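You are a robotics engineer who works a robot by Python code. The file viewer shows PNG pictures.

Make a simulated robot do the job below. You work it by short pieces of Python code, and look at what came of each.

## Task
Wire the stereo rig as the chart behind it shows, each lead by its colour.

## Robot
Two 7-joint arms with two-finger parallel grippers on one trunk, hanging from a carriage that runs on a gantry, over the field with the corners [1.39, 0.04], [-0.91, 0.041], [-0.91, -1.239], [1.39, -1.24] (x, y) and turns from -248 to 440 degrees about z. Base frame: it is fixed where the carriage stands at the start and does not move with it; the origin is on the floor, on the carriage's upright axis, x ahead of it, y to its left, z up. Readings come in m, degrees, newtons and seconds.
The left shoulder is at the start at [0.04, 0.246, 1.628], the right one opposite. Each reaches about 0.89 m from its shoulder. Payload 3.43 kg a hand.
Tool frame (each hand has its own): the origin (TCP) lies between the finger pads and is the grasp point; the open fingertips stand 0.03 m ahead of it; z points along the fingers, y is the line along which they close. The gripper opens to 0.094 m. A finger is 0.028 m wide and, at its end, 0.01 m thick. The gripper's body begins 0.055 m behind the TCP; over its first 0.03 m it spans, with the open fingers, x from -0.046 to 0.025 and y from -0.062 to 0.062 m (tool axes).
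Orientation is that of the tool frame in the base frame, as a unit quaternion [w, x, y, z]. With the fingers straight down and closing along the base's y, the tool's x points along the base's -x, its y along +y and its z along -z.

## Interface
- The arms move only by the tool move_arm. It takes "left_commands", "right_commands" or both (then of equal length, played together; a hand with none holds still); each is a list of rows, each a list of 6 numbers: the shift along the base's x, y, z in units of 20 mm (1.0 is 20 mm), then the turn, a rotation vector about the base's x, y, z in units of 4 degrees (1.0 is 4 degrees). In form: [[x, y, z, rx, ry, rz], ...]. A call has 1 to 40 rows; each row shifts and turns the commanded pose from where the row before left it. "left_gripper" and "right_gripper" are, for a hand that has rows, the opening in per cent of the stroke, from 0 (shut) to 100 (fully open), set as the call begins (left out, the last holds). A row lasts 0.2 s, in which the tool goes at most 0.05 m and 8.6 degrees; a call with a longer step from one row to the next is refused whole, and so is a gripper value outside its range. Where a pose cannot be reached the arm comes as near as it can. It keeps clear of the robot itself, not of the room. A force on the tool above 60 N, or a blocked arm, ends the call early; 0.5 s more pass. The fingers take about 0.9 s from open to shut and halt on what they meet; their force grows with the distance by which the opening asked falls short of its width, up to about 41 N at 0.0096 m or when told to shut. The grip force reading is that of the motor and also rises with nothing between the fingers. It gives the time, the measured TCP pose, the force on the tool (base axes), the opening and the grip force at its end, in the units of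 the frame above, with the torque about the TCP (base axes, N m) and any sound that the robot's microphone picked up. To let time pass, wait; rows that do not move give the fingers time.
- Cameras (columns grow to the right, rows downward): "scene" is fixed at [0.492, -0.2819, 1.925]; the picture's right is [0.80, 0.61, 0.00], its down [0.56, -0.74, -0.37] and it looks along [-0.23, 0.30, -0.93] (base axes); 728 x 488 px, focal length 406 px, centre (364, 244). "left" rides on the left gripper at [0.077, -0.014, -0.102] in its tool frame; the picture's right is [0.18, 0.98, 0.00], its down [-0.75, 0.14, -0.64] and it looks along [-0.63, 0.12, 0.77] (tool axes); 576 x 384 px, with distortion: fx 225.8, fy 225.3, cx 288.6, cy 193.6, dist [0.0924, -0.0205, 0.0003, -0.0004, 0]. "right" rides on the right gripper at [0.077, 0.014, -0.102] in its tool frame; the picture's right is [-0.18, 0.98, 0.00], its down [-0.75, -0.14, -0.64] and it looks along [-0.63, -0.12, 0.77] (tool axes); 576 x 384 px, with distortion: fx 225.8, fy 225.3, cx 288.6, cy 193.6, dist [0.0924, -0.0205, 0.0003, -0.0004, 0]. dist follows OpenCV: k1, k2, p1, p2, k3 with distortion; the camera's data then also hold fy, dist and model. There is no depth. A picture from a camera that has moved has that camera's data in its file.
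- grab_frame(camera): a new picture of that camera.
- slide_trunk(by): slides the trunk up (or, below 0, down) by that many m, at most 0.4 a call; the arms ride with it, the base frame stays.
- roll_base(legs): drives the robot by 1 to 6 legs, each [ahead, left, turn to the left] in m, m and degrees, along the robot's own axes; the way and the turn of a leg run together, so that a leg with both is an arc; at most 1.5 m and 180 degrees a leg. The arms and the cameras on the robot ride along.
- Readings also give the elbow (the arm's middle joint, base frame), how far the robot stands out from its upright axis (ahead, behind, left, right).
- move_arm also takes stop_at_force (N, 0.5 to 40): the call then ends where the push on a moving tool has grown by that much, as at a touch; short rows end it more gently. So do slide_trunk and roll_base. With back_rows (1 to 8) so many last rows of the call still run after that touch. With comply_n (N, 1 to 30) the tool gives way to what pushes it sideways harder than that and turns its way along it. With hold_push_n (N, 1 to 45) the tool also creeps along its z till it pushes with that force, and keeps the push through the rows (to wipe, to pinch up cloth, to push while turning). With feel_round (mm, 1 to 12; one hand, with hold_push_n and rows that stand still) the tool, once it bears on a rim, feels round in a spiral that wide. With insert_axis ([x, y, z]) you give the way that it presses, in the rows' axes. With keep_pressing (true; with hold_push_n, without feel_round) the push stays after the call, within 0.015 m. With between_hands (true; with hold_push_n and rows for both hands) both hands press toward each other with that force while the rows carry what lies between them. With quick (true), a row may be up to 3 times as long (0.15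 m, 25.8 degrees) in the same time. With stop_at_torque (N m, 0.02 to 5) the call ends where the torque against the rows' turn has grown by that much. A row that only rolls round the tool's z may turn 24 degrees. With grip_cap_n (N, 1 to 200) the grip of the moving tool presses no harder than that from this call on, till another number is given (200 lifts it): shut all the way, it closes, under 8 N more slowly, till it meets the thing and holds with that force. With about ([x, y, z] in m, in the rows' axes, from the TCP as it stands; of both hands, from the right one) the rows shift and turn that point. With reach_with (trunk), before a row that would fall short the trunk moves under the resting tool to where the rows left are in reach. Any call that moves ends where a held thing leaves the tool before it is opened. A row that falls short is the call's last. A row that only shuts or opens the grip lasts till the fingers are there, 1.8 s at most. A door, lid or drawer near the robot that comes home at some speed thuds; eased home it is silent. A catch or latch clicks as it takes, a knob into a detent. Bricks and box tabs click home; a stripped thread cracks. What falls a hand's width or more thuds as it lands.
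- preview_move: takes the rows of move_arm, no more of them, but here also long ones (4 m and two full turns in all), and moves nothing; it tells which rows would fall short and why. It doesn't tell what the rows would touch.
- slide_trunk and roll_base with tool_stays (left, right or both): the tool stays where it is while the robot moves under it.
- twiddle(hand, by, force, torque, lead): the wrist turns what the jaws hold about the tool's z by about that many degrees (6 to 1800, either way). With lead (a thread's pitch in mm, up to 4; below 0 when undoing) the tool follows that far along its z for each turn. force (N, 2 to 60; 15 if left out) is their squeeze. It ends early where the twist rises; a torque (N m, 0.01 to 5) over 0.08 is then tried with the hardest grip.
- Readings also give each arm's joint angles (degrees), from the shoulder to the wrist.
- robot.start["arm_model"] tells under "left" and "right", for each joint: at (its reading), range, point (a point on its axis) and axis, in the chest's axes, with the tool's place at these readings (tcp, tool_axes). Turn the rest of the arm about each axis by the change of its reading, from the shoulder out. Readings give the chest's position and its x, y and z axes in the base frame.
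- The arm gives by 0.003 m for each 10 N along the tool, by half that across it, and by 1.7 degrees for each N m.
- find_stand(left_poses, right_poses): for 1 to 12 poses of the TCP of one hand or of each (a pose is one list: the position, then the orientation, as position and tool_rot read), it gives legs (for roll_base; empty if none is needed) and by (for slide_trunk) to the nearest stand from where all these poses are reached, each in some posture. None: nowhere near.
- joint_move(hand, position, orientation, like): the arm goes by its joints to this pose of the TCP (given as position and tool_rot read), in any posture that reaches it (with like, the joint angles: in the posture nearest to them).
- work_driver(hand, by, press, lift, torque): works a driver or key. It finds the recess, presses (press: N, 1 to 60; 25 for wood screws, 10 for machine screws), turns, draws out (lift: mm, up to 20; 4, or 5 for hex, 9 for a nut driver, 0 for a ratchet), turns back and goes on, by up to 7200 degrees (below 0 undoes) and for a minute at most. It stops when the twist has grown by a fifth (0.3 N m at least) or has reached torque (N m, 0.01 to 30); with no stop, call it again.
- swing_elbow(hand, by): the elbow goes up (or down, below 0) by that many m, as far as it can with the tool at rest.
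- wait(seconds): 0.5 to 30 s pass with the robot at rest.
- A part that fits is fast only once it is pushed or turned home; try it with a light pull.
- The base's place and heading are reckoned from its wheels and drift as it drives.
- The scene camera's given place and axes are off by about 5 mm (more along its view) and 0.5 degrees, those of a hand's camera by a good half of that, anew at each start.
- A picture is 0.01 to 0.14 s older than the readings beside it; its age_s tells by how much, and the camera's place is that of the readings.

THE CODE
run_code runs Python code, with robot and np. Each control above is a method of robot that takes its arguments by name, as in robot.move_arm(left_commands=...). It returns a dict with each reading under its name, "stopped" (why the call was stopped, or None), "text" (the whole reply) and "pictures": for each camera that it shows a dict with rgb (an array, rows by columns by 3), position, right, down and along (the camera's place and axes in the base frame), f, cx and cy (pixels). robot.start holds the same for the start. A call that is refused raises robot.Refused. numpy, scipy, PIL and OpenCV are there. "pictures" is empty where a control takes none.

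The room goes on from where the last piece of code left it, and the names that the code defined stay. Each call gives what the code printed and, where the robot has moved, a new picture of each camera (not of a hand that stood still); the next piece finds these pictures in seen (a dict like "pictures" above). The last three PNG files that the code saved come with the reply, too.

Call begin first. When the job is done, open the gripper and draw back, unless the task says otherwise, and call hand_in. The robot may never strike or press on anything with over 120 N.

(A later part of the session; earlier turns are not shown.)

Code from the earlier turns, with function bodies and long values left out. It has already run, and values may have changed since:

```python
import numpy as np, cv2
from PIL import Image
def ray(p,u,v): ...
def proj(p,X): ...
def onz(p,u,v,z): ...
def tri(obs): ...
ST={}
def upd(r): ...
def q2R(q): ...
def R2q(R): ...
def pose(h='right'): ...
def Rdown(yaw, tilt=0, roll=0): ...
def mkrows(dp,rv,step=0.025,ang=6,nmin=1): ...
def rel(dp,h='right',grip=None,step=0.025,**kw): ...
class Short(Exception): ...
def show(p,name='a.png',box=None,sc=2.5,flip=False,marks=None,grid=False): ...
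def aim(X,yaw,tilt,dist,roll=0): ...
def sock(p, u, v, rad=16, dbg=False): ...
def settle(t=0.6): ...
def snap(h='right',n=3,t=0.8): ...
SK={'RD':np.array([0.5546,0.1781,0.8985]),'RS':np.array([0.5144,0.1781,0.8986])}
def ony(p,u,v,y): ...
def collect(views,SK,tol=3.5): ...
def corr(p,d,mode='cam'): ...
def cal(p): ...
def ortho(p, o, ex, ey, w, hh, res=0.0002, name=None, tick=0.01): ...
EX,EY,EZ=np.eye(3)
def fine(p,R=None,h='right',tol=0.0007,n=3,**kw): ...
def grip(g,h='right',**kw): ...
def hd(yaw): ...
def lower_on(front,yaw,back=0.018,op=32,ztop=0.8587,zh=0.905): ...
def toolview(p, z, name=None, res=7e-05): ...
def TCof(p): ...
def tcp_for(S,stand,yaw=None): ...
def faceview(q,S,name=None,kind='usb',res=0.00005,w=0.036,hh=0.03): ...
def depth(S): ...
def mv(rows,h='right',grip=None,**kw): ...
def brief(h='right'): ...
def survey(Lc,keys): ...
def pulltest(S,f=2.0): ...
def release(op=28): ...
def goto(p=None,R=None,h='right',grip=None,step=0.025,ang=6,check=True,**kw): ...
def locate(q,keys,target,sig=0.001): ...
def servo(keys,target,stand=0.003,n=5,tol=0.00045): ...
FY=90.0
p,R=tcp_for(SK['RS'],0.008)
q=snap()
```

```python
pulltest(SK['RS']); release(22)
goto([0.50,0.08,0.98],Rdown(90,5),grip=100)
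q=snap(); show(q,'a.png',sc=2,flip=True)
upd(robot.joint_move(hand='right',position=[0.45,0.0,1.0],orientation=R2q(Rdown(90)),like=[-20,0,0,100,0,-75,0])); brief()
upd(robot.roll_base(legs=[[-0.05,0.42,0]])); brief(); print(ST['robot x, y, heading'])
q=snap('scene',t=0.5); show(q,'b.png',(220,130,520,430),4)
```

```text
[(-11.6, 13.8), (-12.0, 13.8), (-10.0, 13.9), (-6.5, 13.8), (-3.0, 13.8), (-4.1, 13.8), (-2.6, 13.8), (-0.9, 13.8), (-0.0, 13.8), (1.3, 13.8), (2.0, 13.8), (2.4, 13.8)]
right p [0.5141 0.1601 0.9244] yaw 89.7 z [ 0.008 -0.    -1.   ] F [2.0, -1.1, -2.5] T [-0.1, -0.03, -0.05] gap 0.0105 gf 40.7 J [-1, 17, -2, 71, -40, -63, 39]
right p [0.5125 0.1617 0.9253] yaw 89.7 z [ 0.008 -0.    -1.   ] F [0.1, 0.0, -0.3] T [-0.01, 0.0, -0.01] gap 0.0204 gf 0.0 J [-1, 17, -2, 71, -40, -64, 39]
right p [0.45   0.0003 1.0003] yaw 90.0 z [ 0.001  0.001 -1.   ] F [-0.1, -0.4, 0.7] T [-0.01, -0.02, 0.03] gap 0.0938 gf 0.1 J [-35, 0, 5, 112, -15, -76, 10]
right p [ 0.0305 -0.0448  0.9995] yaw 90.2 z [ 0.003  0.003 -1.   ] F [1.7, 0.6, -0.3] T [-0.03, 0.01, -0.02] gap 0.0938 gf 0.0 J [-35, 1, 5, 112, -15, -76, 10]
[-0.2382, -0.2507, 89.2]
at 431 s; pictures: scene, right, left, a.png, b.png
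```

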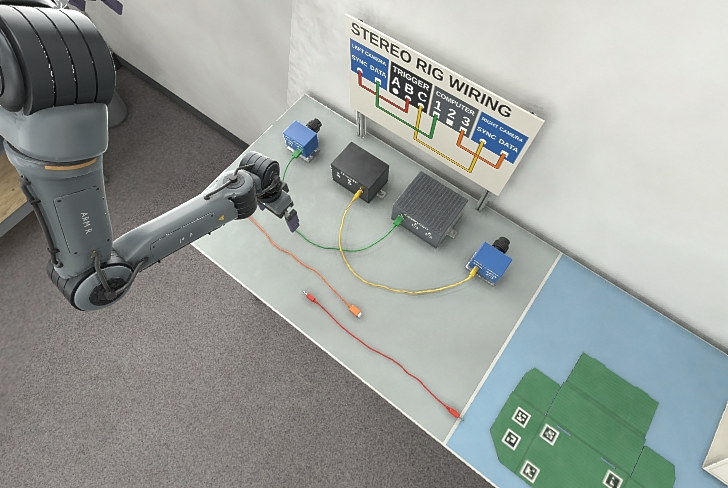

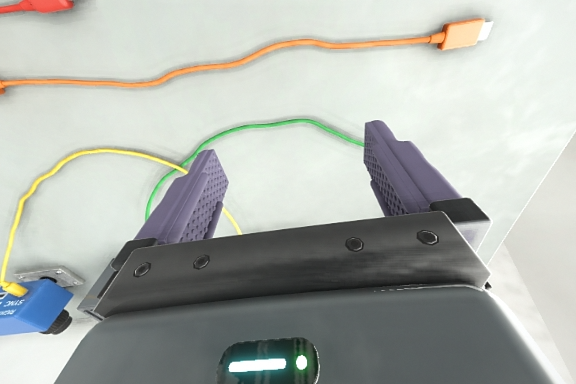

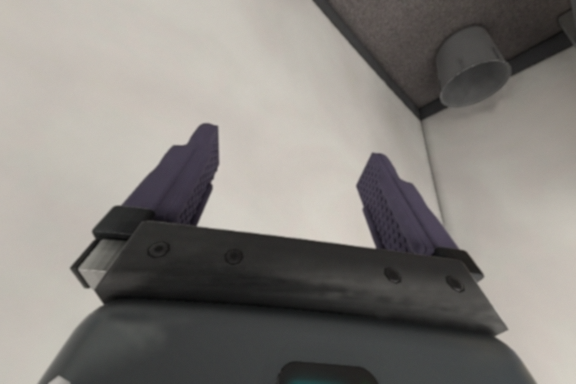

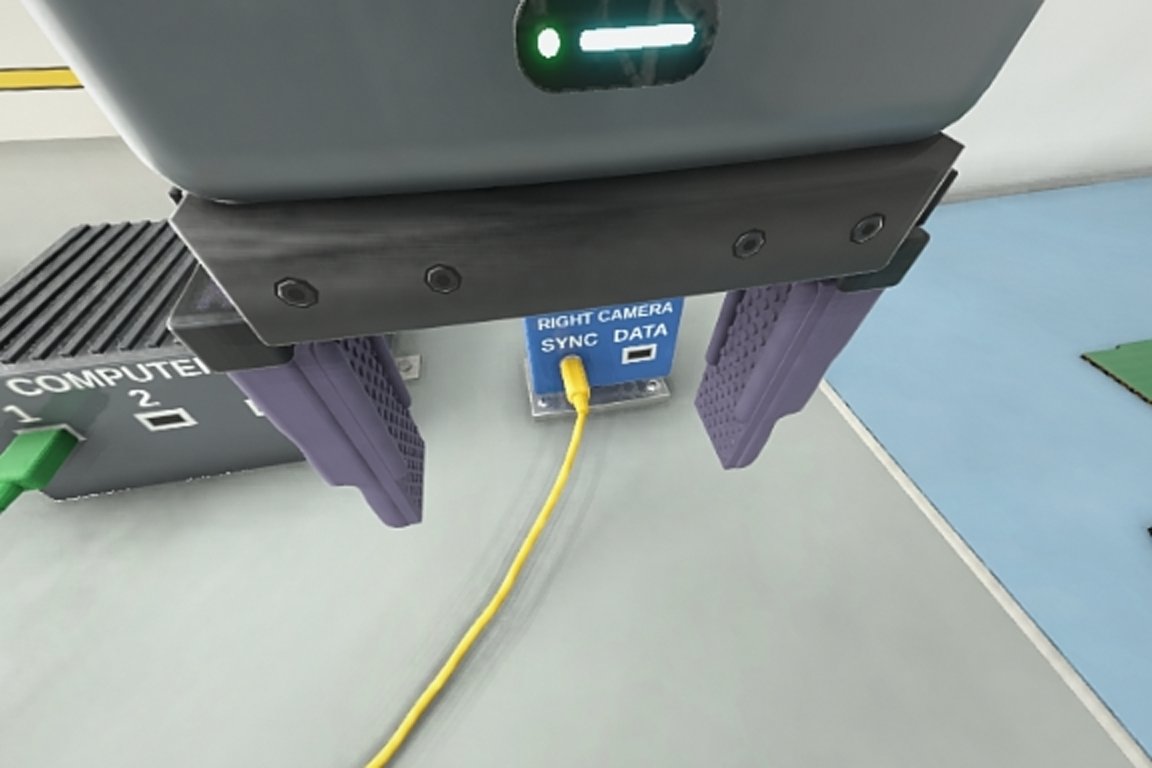

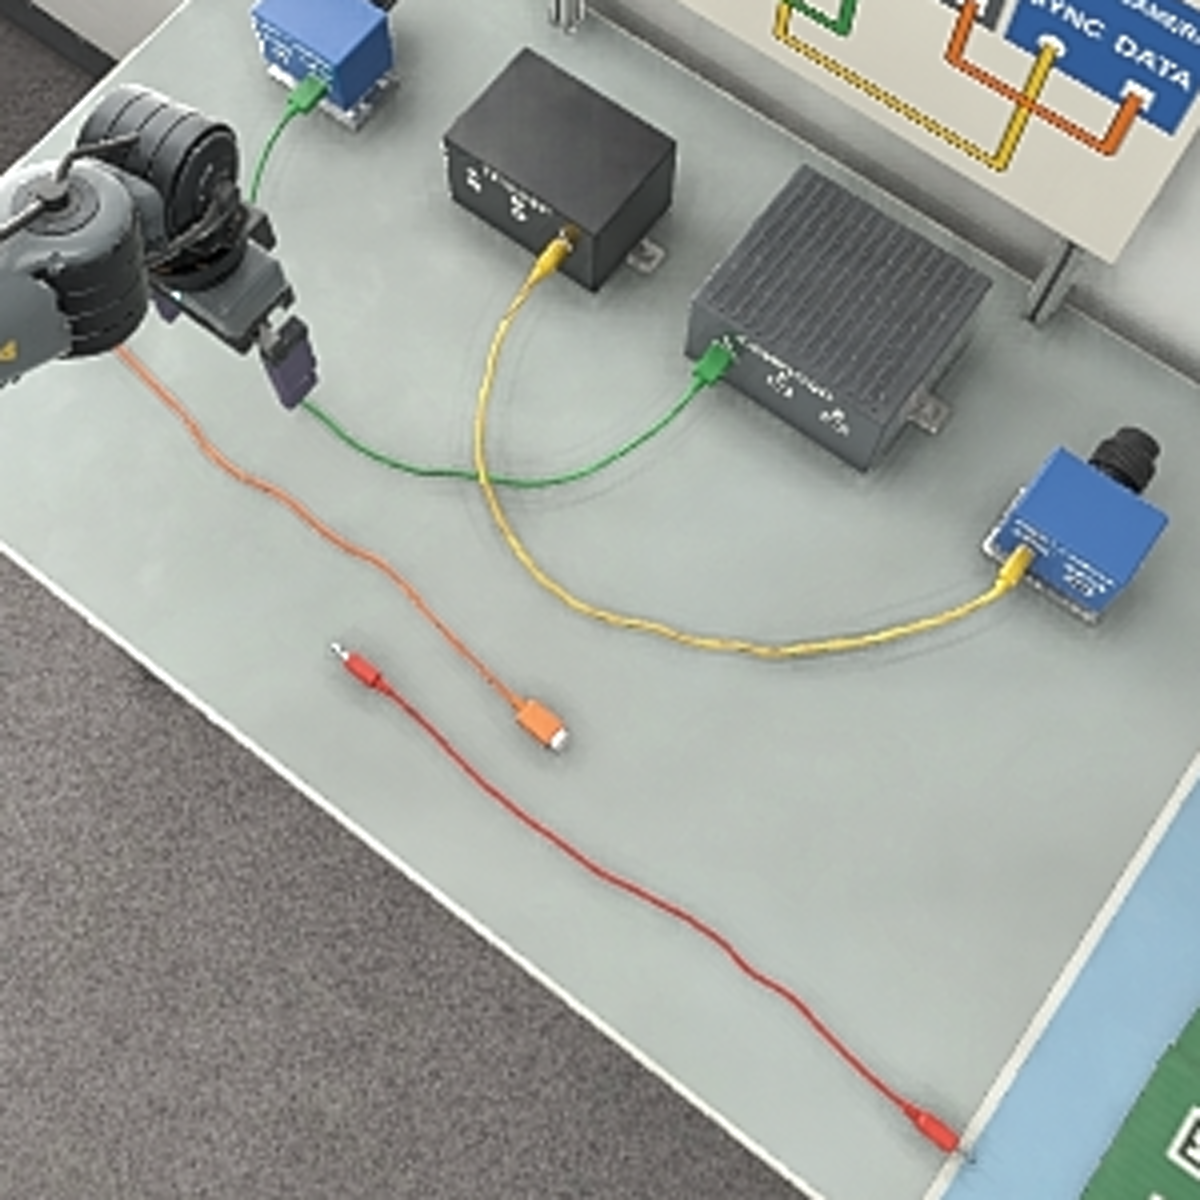

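```python
upd(robot.roll_base(legs=[[0,-0.41,0]])); brief(); print(ST['robot x, y, heading'])
goto([0.33,-0.09,0.95],Rdown(30),grip=50)
goto([0.31,-0.10,0.915],Rdown(-8)); brief()
q=cal(snap()); ortho(q,[0.325,-0.10,0.8587],EX,EY,0.1,0.07,0.00008,'b.png',tick=0.005)
```

```text
right p [ 0.4383 -0.0458  1.0002] yaw 90.6 z [ 0.003  0.003 -1.   ] F [-0.1, -0.2, -0.4] T [-0.01, -0.02, -0.01] gap 0.0938 gf 0.0 J [-35, 1, 5, 111, -15, -76, 10]
[0.1741, -0.254, 89.5]
right p [ 0.3094 -0.1004  0.9139] yaw -8.1 z [-0.004  0.    -1.   ] F [-0.1, -1.2, 0.8] T [-0.02, -0.03, 0.0] gap 0.0474 gf 0.1 J [-35, -8, -14, 93, 28, -56, 80]
at 439 s; pictures: scene, right, left, b.png
```

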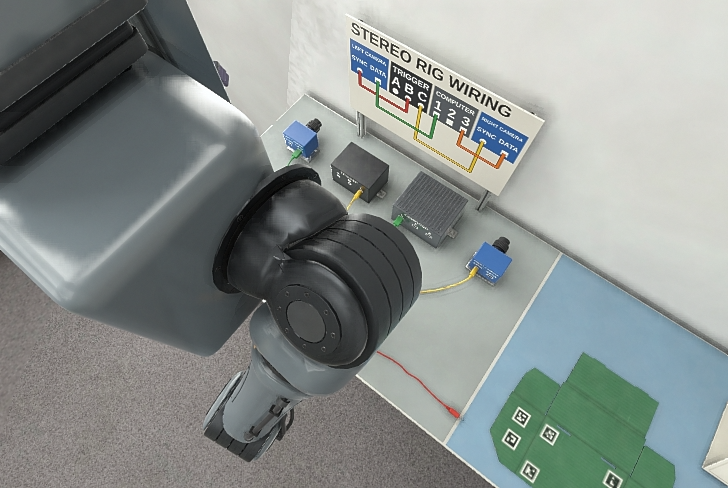

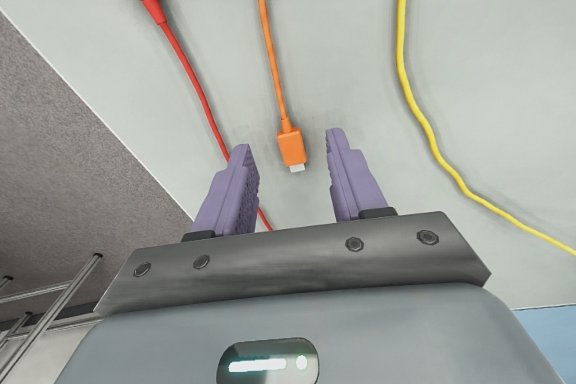

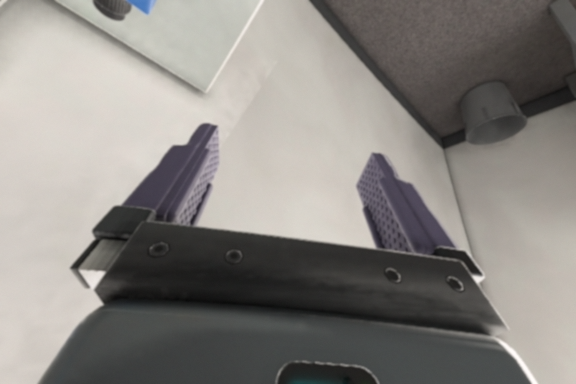

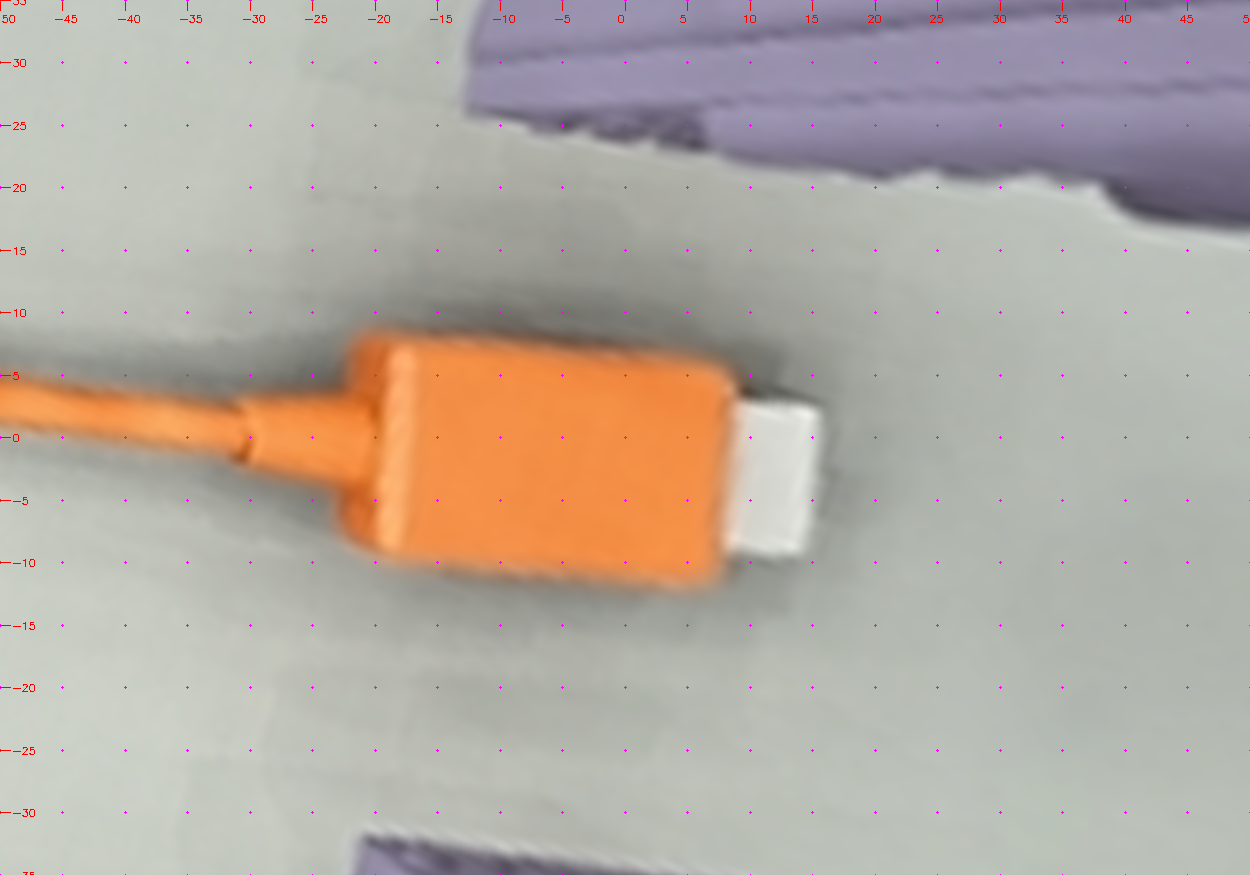

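```python
lower_on((0.3332,-0.1031),-5,back=0.0185,op=31)
p0=snap()
grip(0,grip_cap_n=200); brief()
p1=snap()
rel([0,0,0.015],step=0.004); brief()
p2=snap()
Image.fromarray(np.hstack([toolview(p,0.021,res=0.0001) for p in (p0,p1,p2)])).save('a.png')
```

```text
STOPPED stopped in row 10 (right hand): the force on the tool changed by as much as was asked; the
right p [ 0.3141 -0.1004  0.8797] yaw -4.7 z [ 0.002  0.004 -1.   ] F [0.0, -0.2, -0.3] T [0.02, 0.02, 0.0] gap 0.0294 gf 0.0 J [-32, -9, -11, 86, 23, -52, 80]
right p [ 0.3147 -0.1005  0.8796] yaw -4.7 z [ 0.006 -0.    -1.   ] F [0.2, 0.1, -0.1] T [0.0, 0.05, 0.0] gap 0.0168 gf 40.4 J [-32, -8, -11, 85, 23, -52, 80]
right p [ 0.3134 -0.0998  0.8959] yaw -4.7 z [ 0.006 -0.    -1.   ] F [0.1, -0.5, -0.3] T [0.0, 0.0, 0.01] gap 0.0167 gf 41.1 J [-33, -8, -13, 89, 25, -54, 79]
at 453 s; pictures: scene, right, a.png
```

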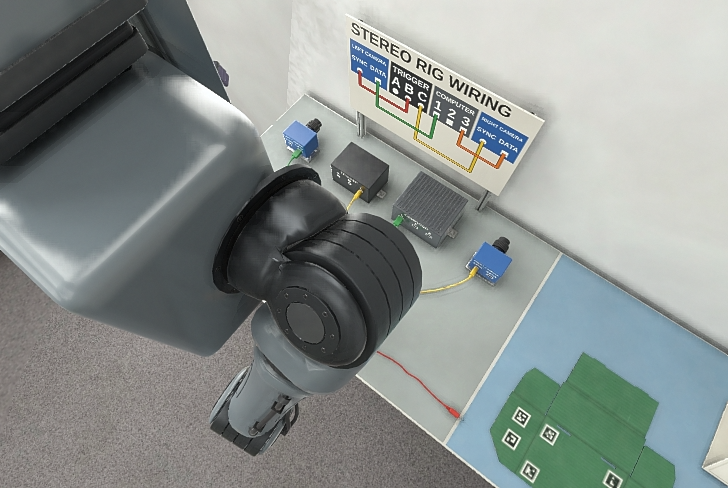

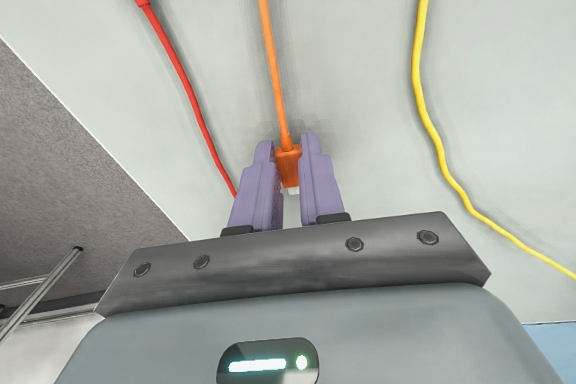

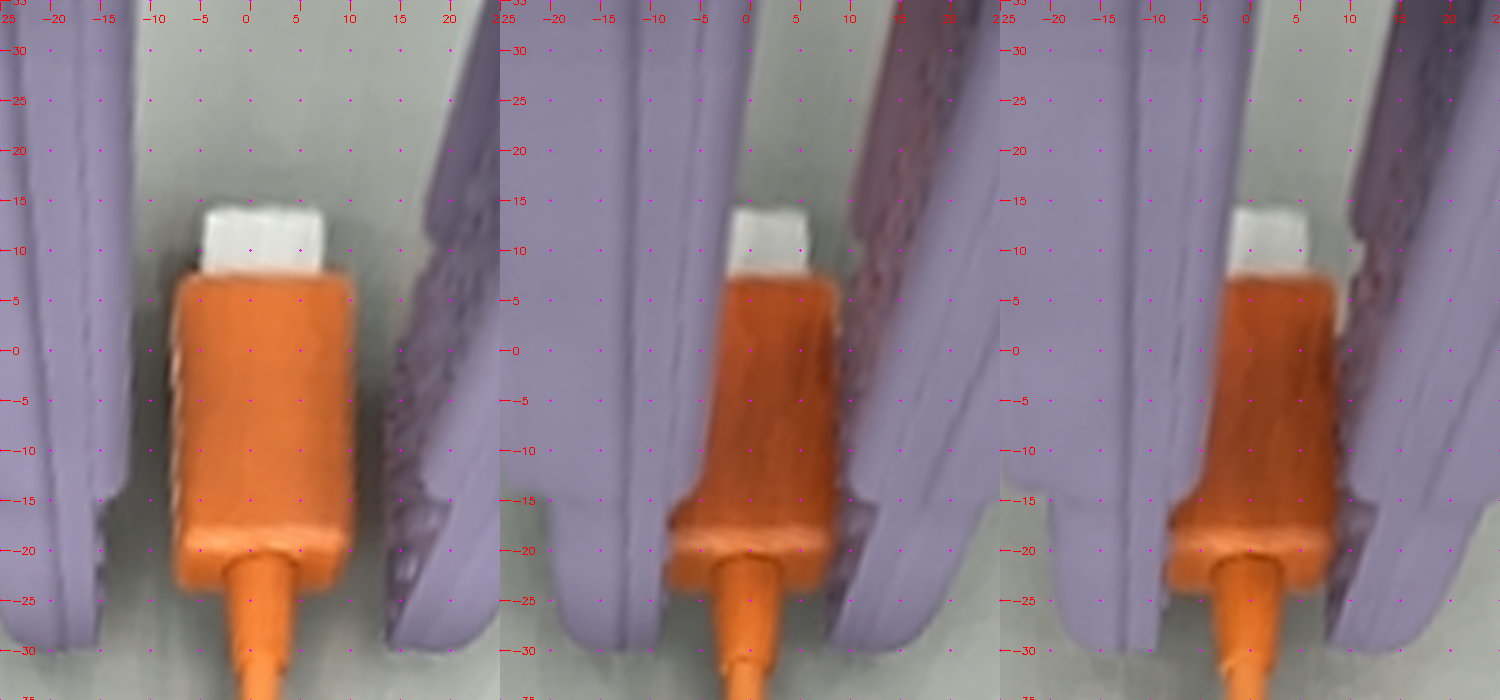

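```python
TIP=np.array([-0.0285,-0.0002,0.0257])
goto([0.50,-0.09,0.90],Rdown(0),step=0.012)
goto([0.68,-0.08,0.905],Rdown(5),step=0.012); brief()
goto([0.64,0.0,0.935],Rdown(45),step=0.012,ang=5)
goto([0.565,0.09,0.935],Rdown(85),step=0.012,ang=5)
p,R=tcp_for(SK['RD'],0.02); goto(p,R,step=0.008)
p,R=tcp_for(SK['RD'],0.008); goto(p,R,step=0.004); fine(p,R); brief()
q=snap()
Image.fromarray(np.hstack([faceview(q,SK['RD']),toolview(q,0.021,res=0.07/600)])).save('a.png')
```

```text
right p [ 0.6794 -0.081   0.9045] yaw 4.9 z [-0.002 -0.    -1.   ] F [-0.6, -0.2, 0.3] T [-0.01, 0.02, 0.01] gap 0.0167 gf 41.0 J [-18, 4, 44, 75, -34, -61, 73]
right p [0.5555 0.1418 0.9243] yaw 90.1 z [ 0.    -0.003 -1.   ] F [0.0, -1.0, 0.4] T [0.02, 0.04, -0.05] gap 0.0167 gf 40.8 J [4, 19, 1, 62, -42, -60, 35]
standoff 0.0084 tip offset x -0.0001 z -0.0006
at 471 s; pictures: scene, right, a.png
```

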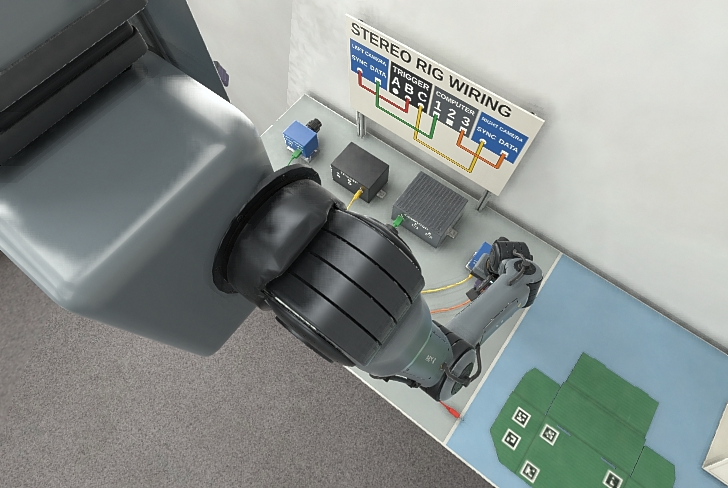

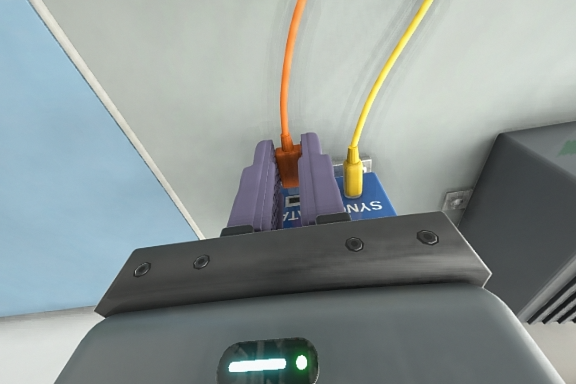

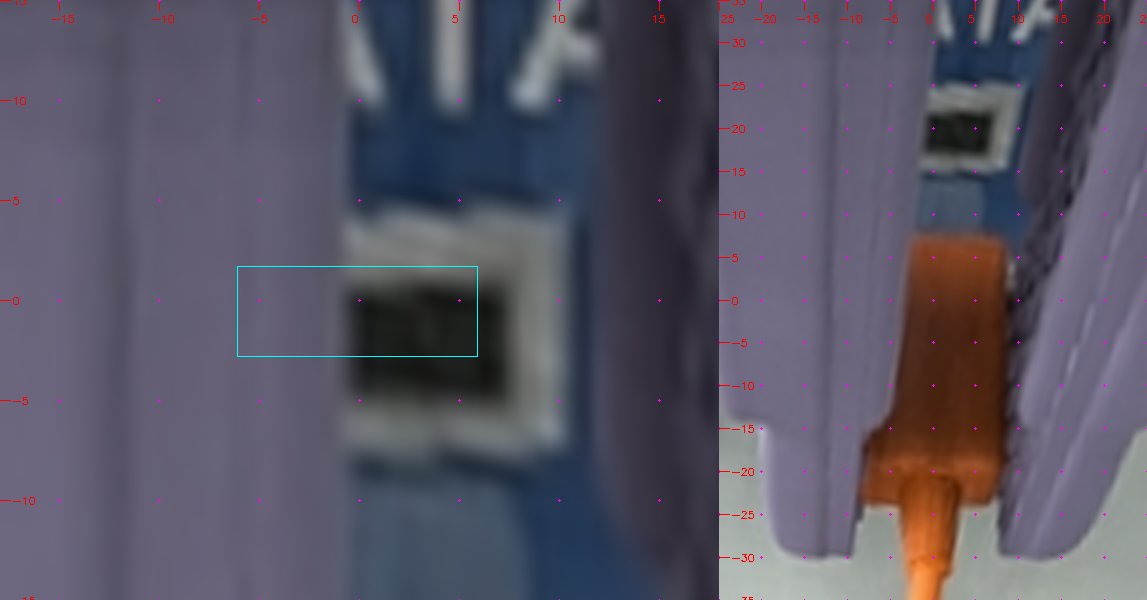

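```python
rel([0.0007,0.003,-0.0003],step=0.002); settle(); brief()
o=rel(hd(FY)*0.012,step=0.0007,stop_at_force=5); brief(); print('depth',depth(SK['RD']))
q=snap(); brief()
Image.fromarray(np.hstack([faceview(q,SK['RD']),toolview(q,0.021,res=0.07/600)])).save('a.png')
```

```text
right p [0.5542 0.1471 0.924 ] yaw 90.2 z [ 0.001 -0.001 -1.   ] F [0.3, -0.4, -0.6] T [0.01, 0.03, -0.01] gap 0.0167 gf 40.7 J [5, 19, 0, 61, -42, -60, 34]
STOPPED stopped in row 15 (right hand): the force on the tool changed by as much as was asked; the
right p [0.5552 0.1515 0.926 ] yaw 90.1 z [ 0.004 -0.001 -1.   ] F [1.8, -0.8, 1.0] T [-0.01, -0.03, -0.01] gap 0.0167 gf 40.6 J [6, 19, 0, 60, -41, -60, 34]
depth 0.0016714119408641204
right p [0.5552 0.1515 0.926 ] yaw 90.1 z [ 0.004 -0.001 -1.   ] F [1.5, -2.2, 0.0] T [-0.03, -0.03, -0.02] gap 0.0167 gf 40.6 J [6, 19, 0, 59, -41, -60, 34]
standoff -0.0017 tip offset x 0.0004 z -0.0003
at 477 s; pictures: scene, right, a.png
```

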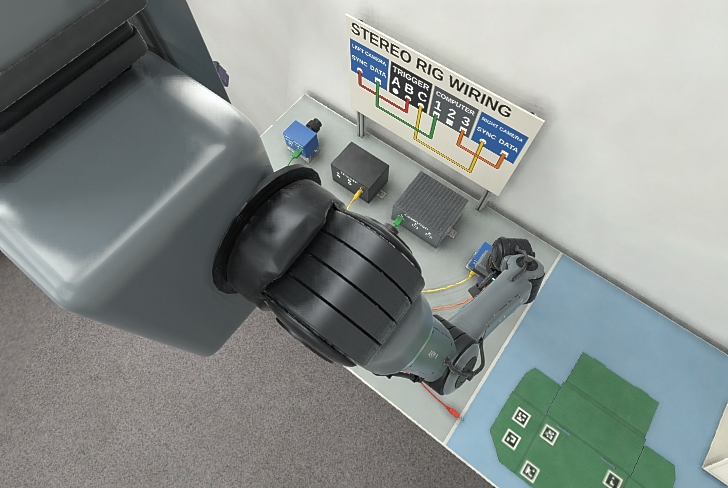

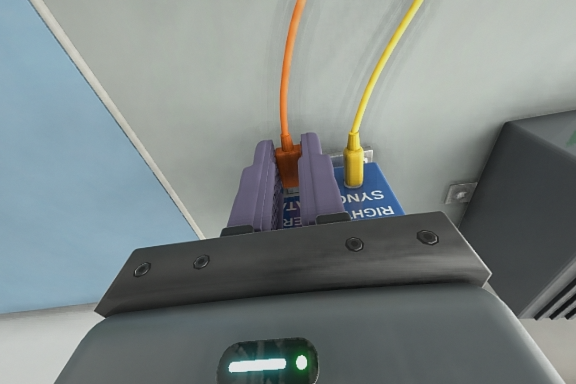

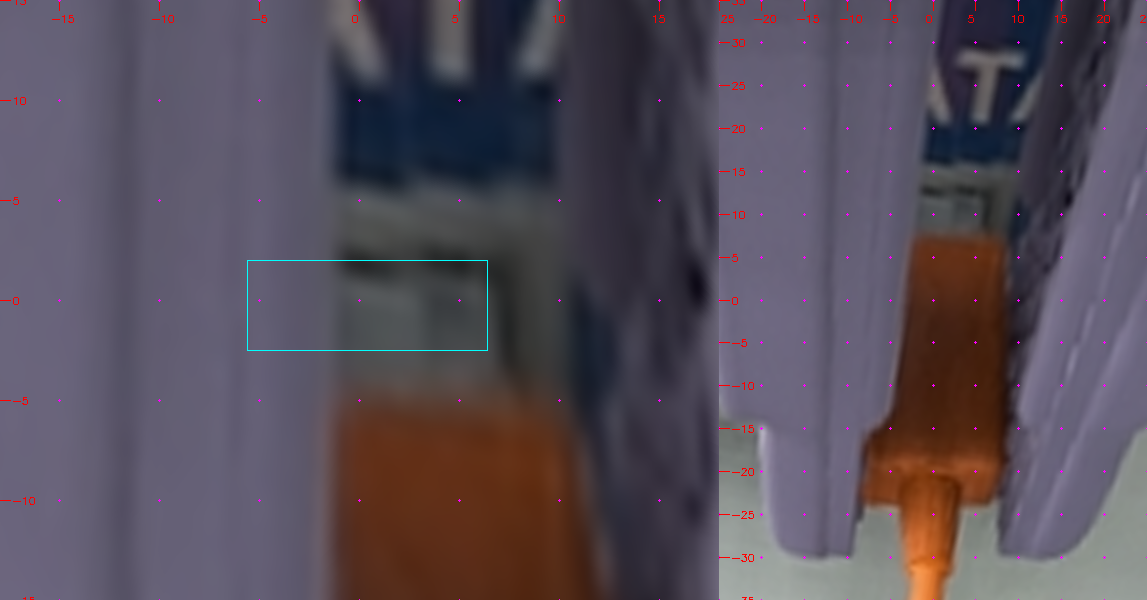

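```python
o=rel(hd(FY)*0.0125+[0.0003,0,0.0003],step=0.0007,stop_at_force=18); brief(); print('depth',depth(SK['RD']))
q=snap(); brief()
Image.fromarray(np.hstack([faceview(q,SK['RD']),toolview(q,0.021,res=0.07/600)])).save('a.png')
```

```text
HEARD snap
right p [0.554  0.1594 0.9256] yaw 90.2 z [-0.001 -0.013 -1.   ] F [-1.5, -12.9, 7.1] T [-0.11, 0.0, -0.02] gap 0.0167 gf 40.5 J [8, 19, 0, 57, -41, -61, 33]
depth 0.009278379943932963
right p [0.554  0.1594 0.9256] yaw 90.2 z [-0.001 -0.013 -1.   ] F [-1.3, -13.5, 6.7] T [-0.11, 0.03, -0.03] gap 0.0167 gf 40.9 J [8, 19, 0, 57, -41, -61, 33]
standoff -0.0089 tip offset x -0.0000 z 0.0000
at 481 s; pictures: scene, right, a.png
```

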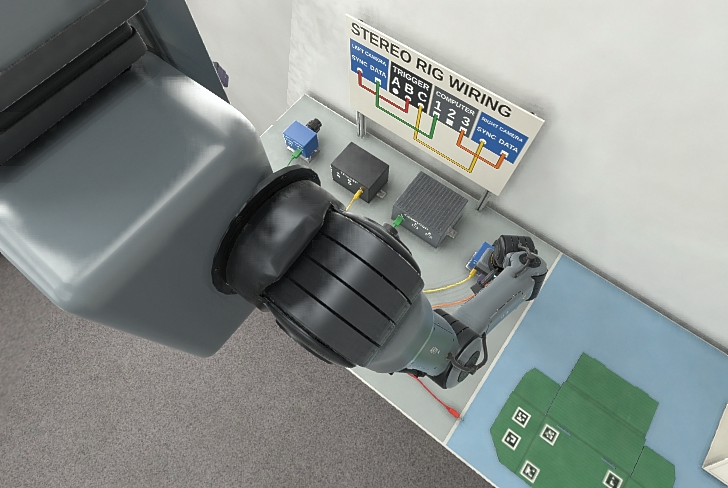

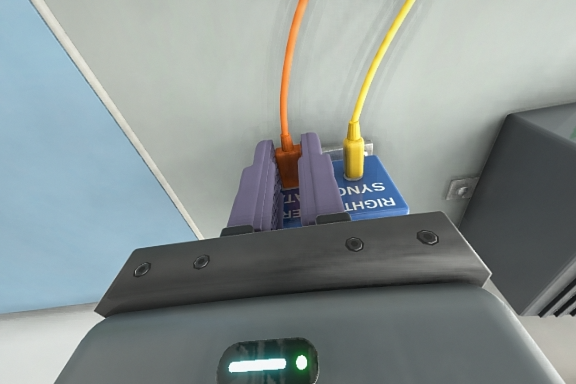

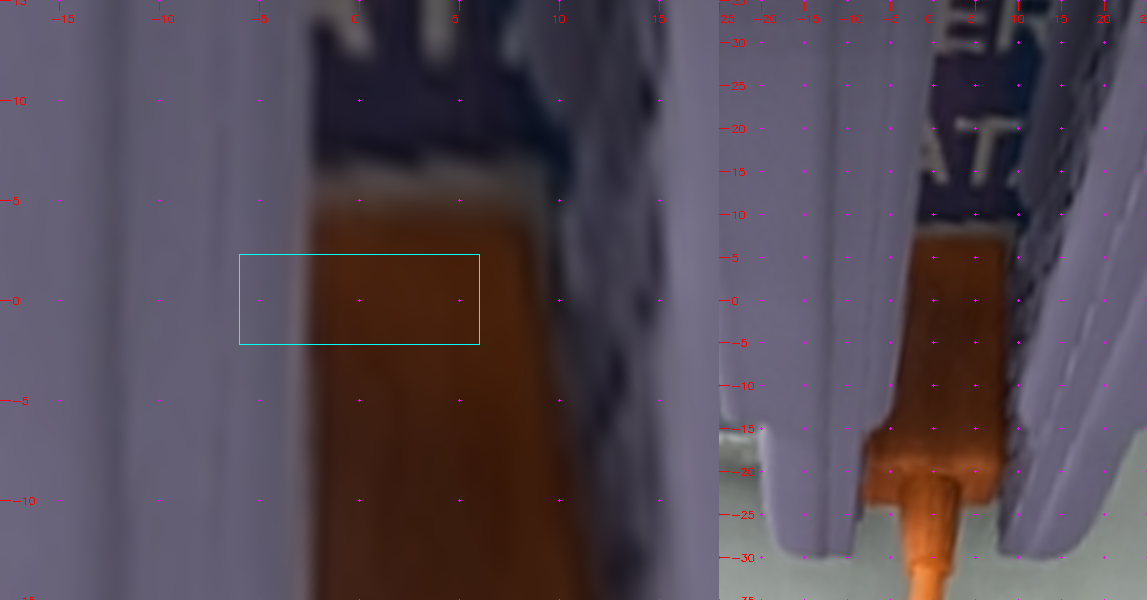

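```python
pulltest(SK['RD']); release(27)
goto([0.50,0.05,0.99],Rdown(90,5),grip=100)
q=snap(); show(q,'a.png',sc=2,flip=True)
upd(robot.joint_move(hand='right',position=[0.42,-0.03,1.0],orientation=R2q(Rdown(90)),like=[-25,0,0,105,0,-75,0])); brief()
upd(robot.roll_base(legs=[[0,0.12,0]])); print(ST['robot x, y, heading'])
goto([0.27,-0.07,0.96],Rdown(160),grip=70); brief()
q=cal(snap()); ortho(q,[0.25,-0.08,0.8587],EX,EY,0.2,0.2,0.0002,'b.png')
```

```text
[(-12.5, 9.3), (-12.6, 9.3), (-10.2, 9.2), (-7.2, 9.3), (-4.7, 9.3), (-3.1, 9.3), (-2.4, 9.3), (0.2, 9.3), (1.5, 9.4), (2.8, 9.3)]
right p [0.5539 0.1592 0.9254] yaw 90.0 z [-0.001 -0.001 -1.   ] F [1.1, -2.2, -0.5] T [-0.05, -0.03, -0.02] gap 0.0167 gf 40.8 J [8, 19, 0, 58, -41, -60, 33]
right p [0.5528 0.1587 0.9253] yaw 90.0 z [-0.001 -0.001 -1.   ] F [-0.4, 0.6, 0.3] T [-0.01, -0.01, 0.03] gap 0.0257 gf 0.1 J [8, 19, 0, 58, -41, -60, 33]
right p [ 0.4208 -0.0301  0.9998] yaw 90.3 z [ 0.003  0.003 -1.   ] F [-0.3, 0.0, 0.2] T [-0.03, -0.01, 0.0] gap 0.0938 gf 0.1 J [-33, 1, 0, 110, -6, -77, 6]
[0.0548, -0.2558, 89.7]
right p [ 0.2709 -0.0704  0.96  ] yaw 160.0 z [ 0.004 -0.003 -1.   ] F [0.4, -0.2, -0.5] T [0.02, 0.03, 0.03] gap 0.0659 gf 0.0 J [-29, 23, -19, 105, -24, -67, -19]
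at 504 s; pictures: scene, right, left, a.png, b.png
```

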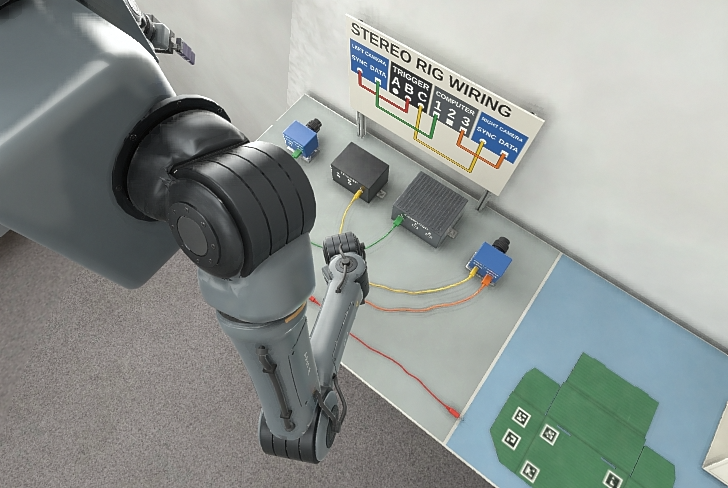

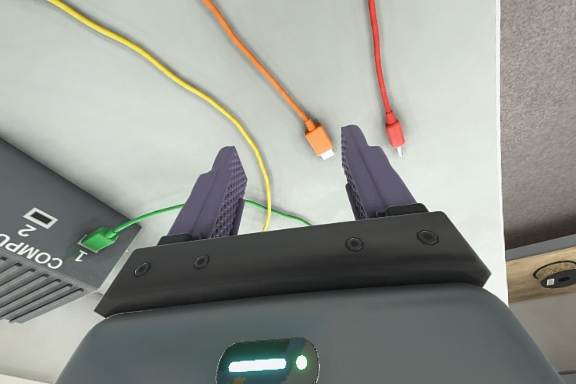

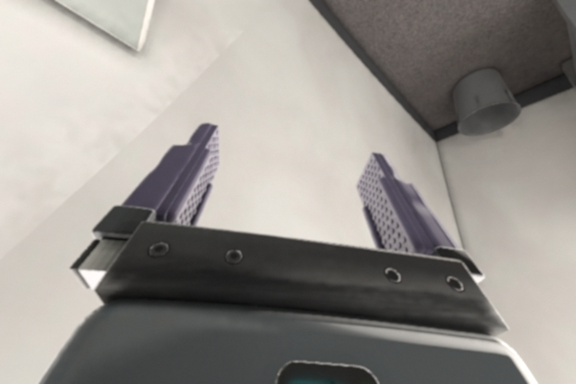

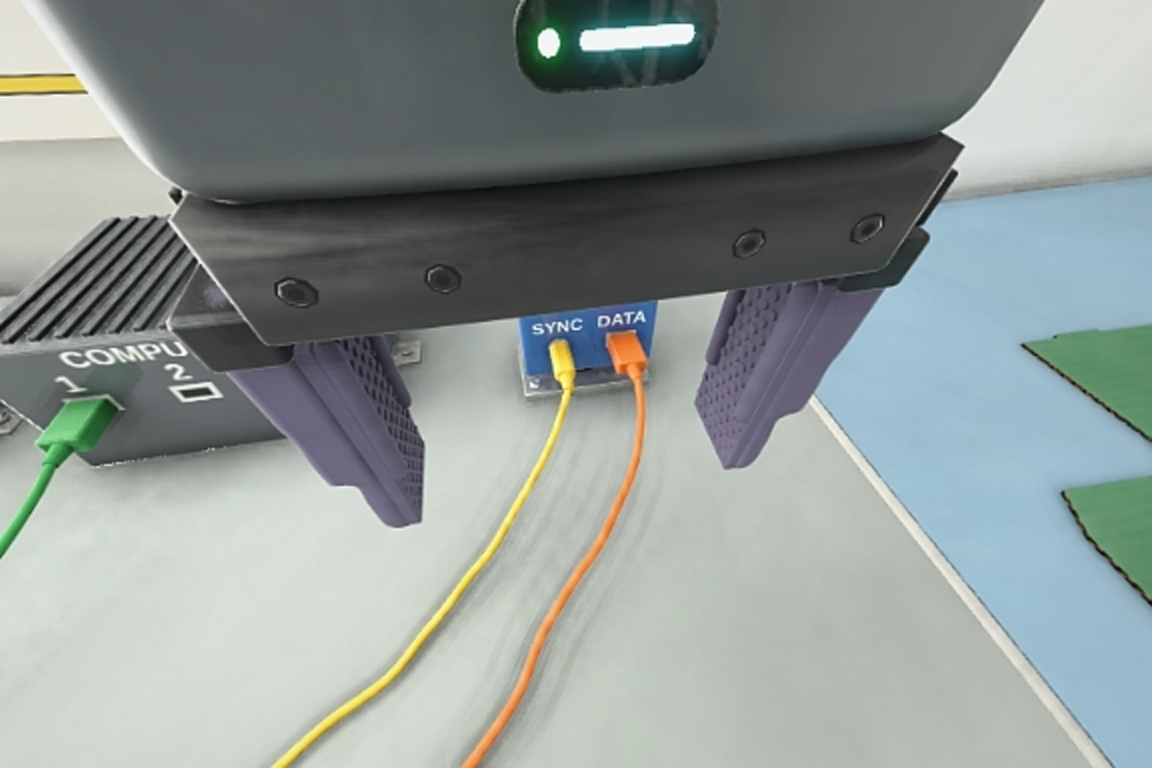

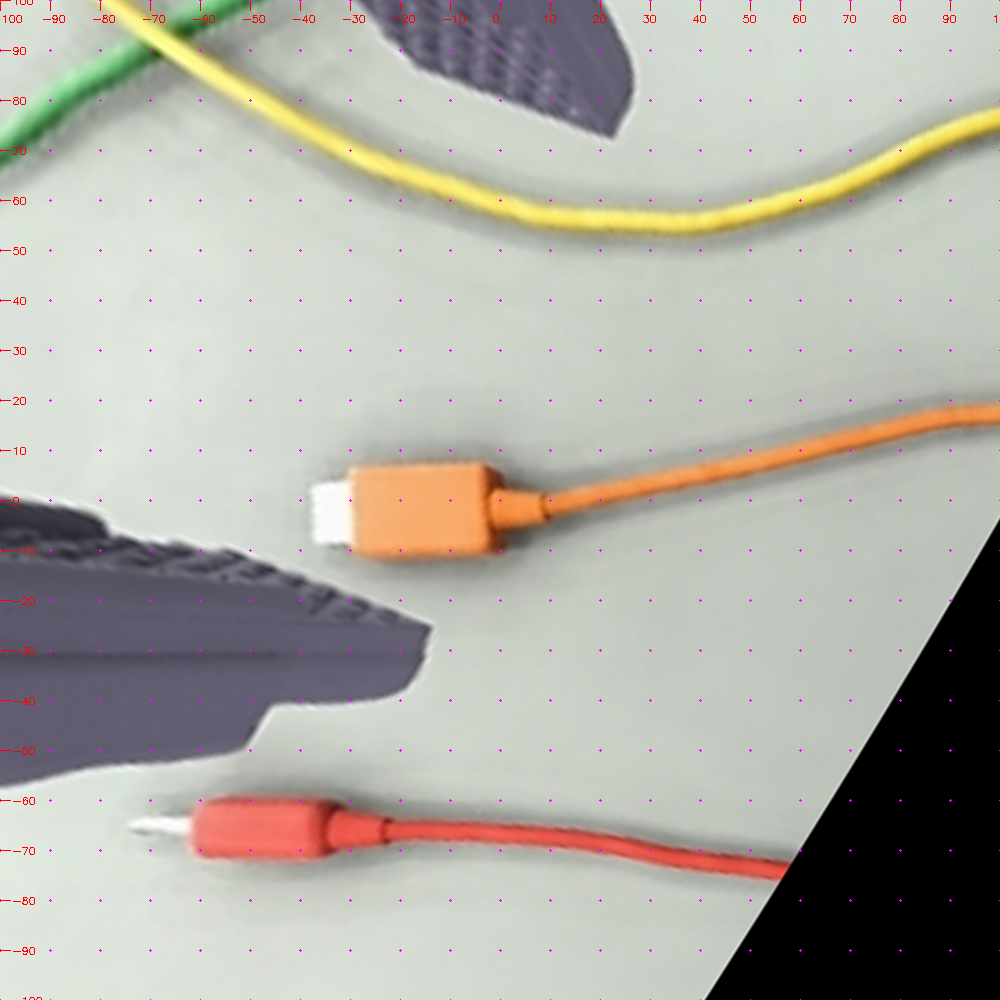

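```python
lower_on((0.2202,-0.0824),181,back=0.0185,op=31)
p0=snap()
grip(0,grip_cap_n=200); brief()
p1=snap()
rel([0.002,0.002,0.015],step=0.004); brief()
p2=snap()
Image.fromarray(np.hstack([toolview(p,0.021,res=0.0001) for p in (p0,p1,p2)])).save('a.png')
```

```text
STOPPED stopped in row 7 (right hand): the force on the tool changed by as much as was asked; the 
right p [ 0.2398 -0.0833  0.8798] yaw -179.1 z [-0.004  0.002 -1.   ] F [0.4, -0.3, 0.1] T [0.0, 0.0, -0.01] gap 0.029 gf 0.1 J [-17, 27, -40, 87, -14, -55, -32]
right p [ 0.2398 -0.0833  0.8798] yaw -179.1 z [-0.004  0.002 -1.   ] F [0.3, 0.5, 0.5] T [0.01, 0.0, -0.04] gap 0.0166 gf 41.0 J [-17, 27, -40, 87, -14, -55, -32]
right p [ 0.2423 -0.0802  0.8955] yaw -179.1 z [-0.004  0.002 -1.   ] F [-0.1, 0.0, -0.6] T [0.0, 0.02, 0.0] gap 0.0166 gf 41.3 J [-18, 28, -39, 91, -16, -57, -30]
at 518 s; pictures: scene, right, a.png
```

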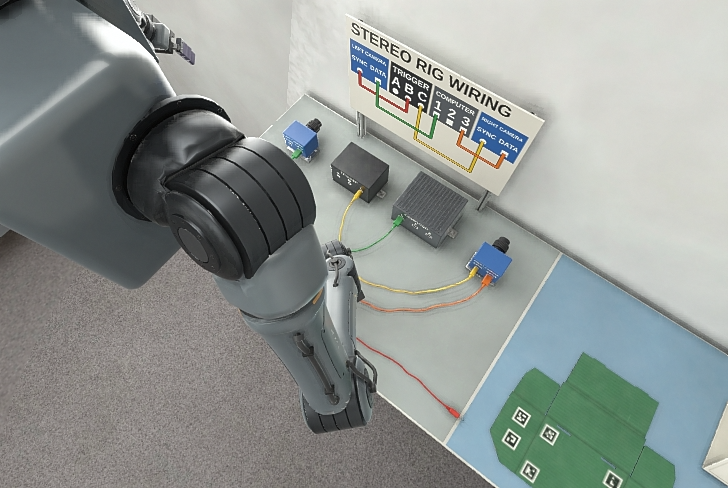

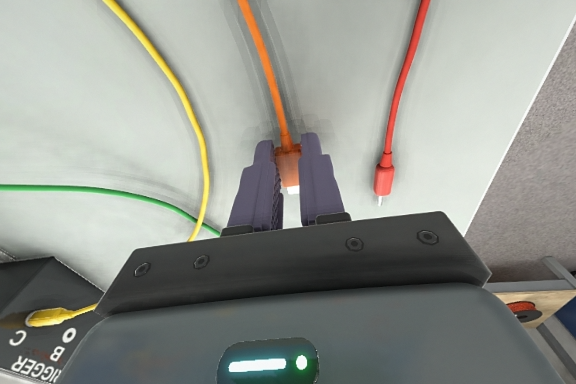

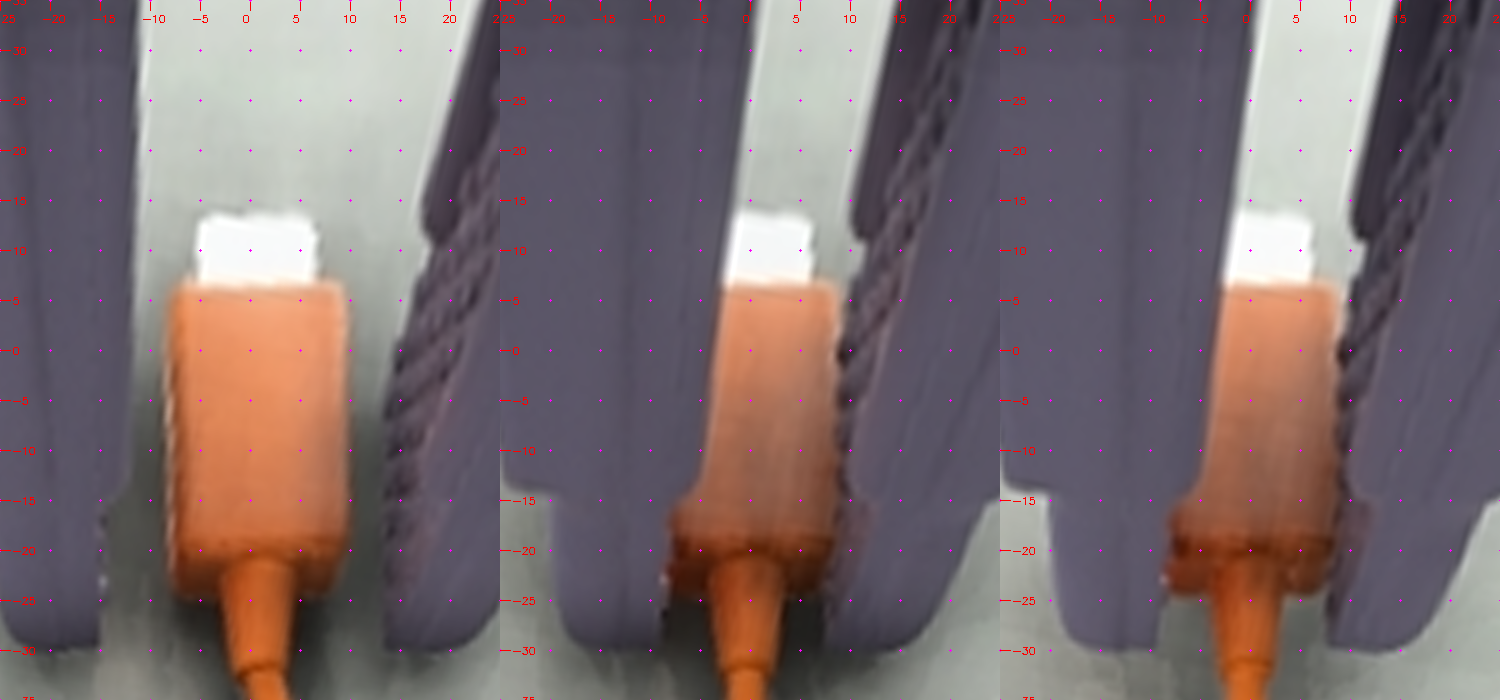

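```python
TIP=np.array([-0.0278,-0.0002,0.0257])
goto([0.275,-0.05,0.945],Rdown(160),step=0.012,ang=5)
goto([0.32,0.04,0.95],Rdown(120),step=0.012,ang=5)
p,R=tcp_for(SK['C3'],0.025); goto(p,R,step=0.01,ang=5)
p,R=tcp_for(SK['C3'],0.008); goto(p,R,step=0.004); fine(p,R); brief()
q=snap(); e=locate(q,['C2'],'C3')
Image.fromarray(np.hstack([faceview(q,SK['C3']),toolview(q,0.021,res=0.07/600)])).save('a.png')
```

```text
right p [0.3607 0.1406 0.9247] yaw 89.8 z [ 0.  0. -1.] F [0.2, 0.0, 0.8] T [-0.01, 0.03, 0.01] gap 0.0166 gf 41.6 J [0, 3, 6, 71, -12, -71, 5]
['C2'] shift mm [ 0.2 -1.  -0.9] res [0. 0.] tip-socket mm [-0.7 -8.7  0.3]
standoff 0.0097 tip offset x -0.0006 z -0.0006
at 530 s; pictures: scene, right, a.png
```

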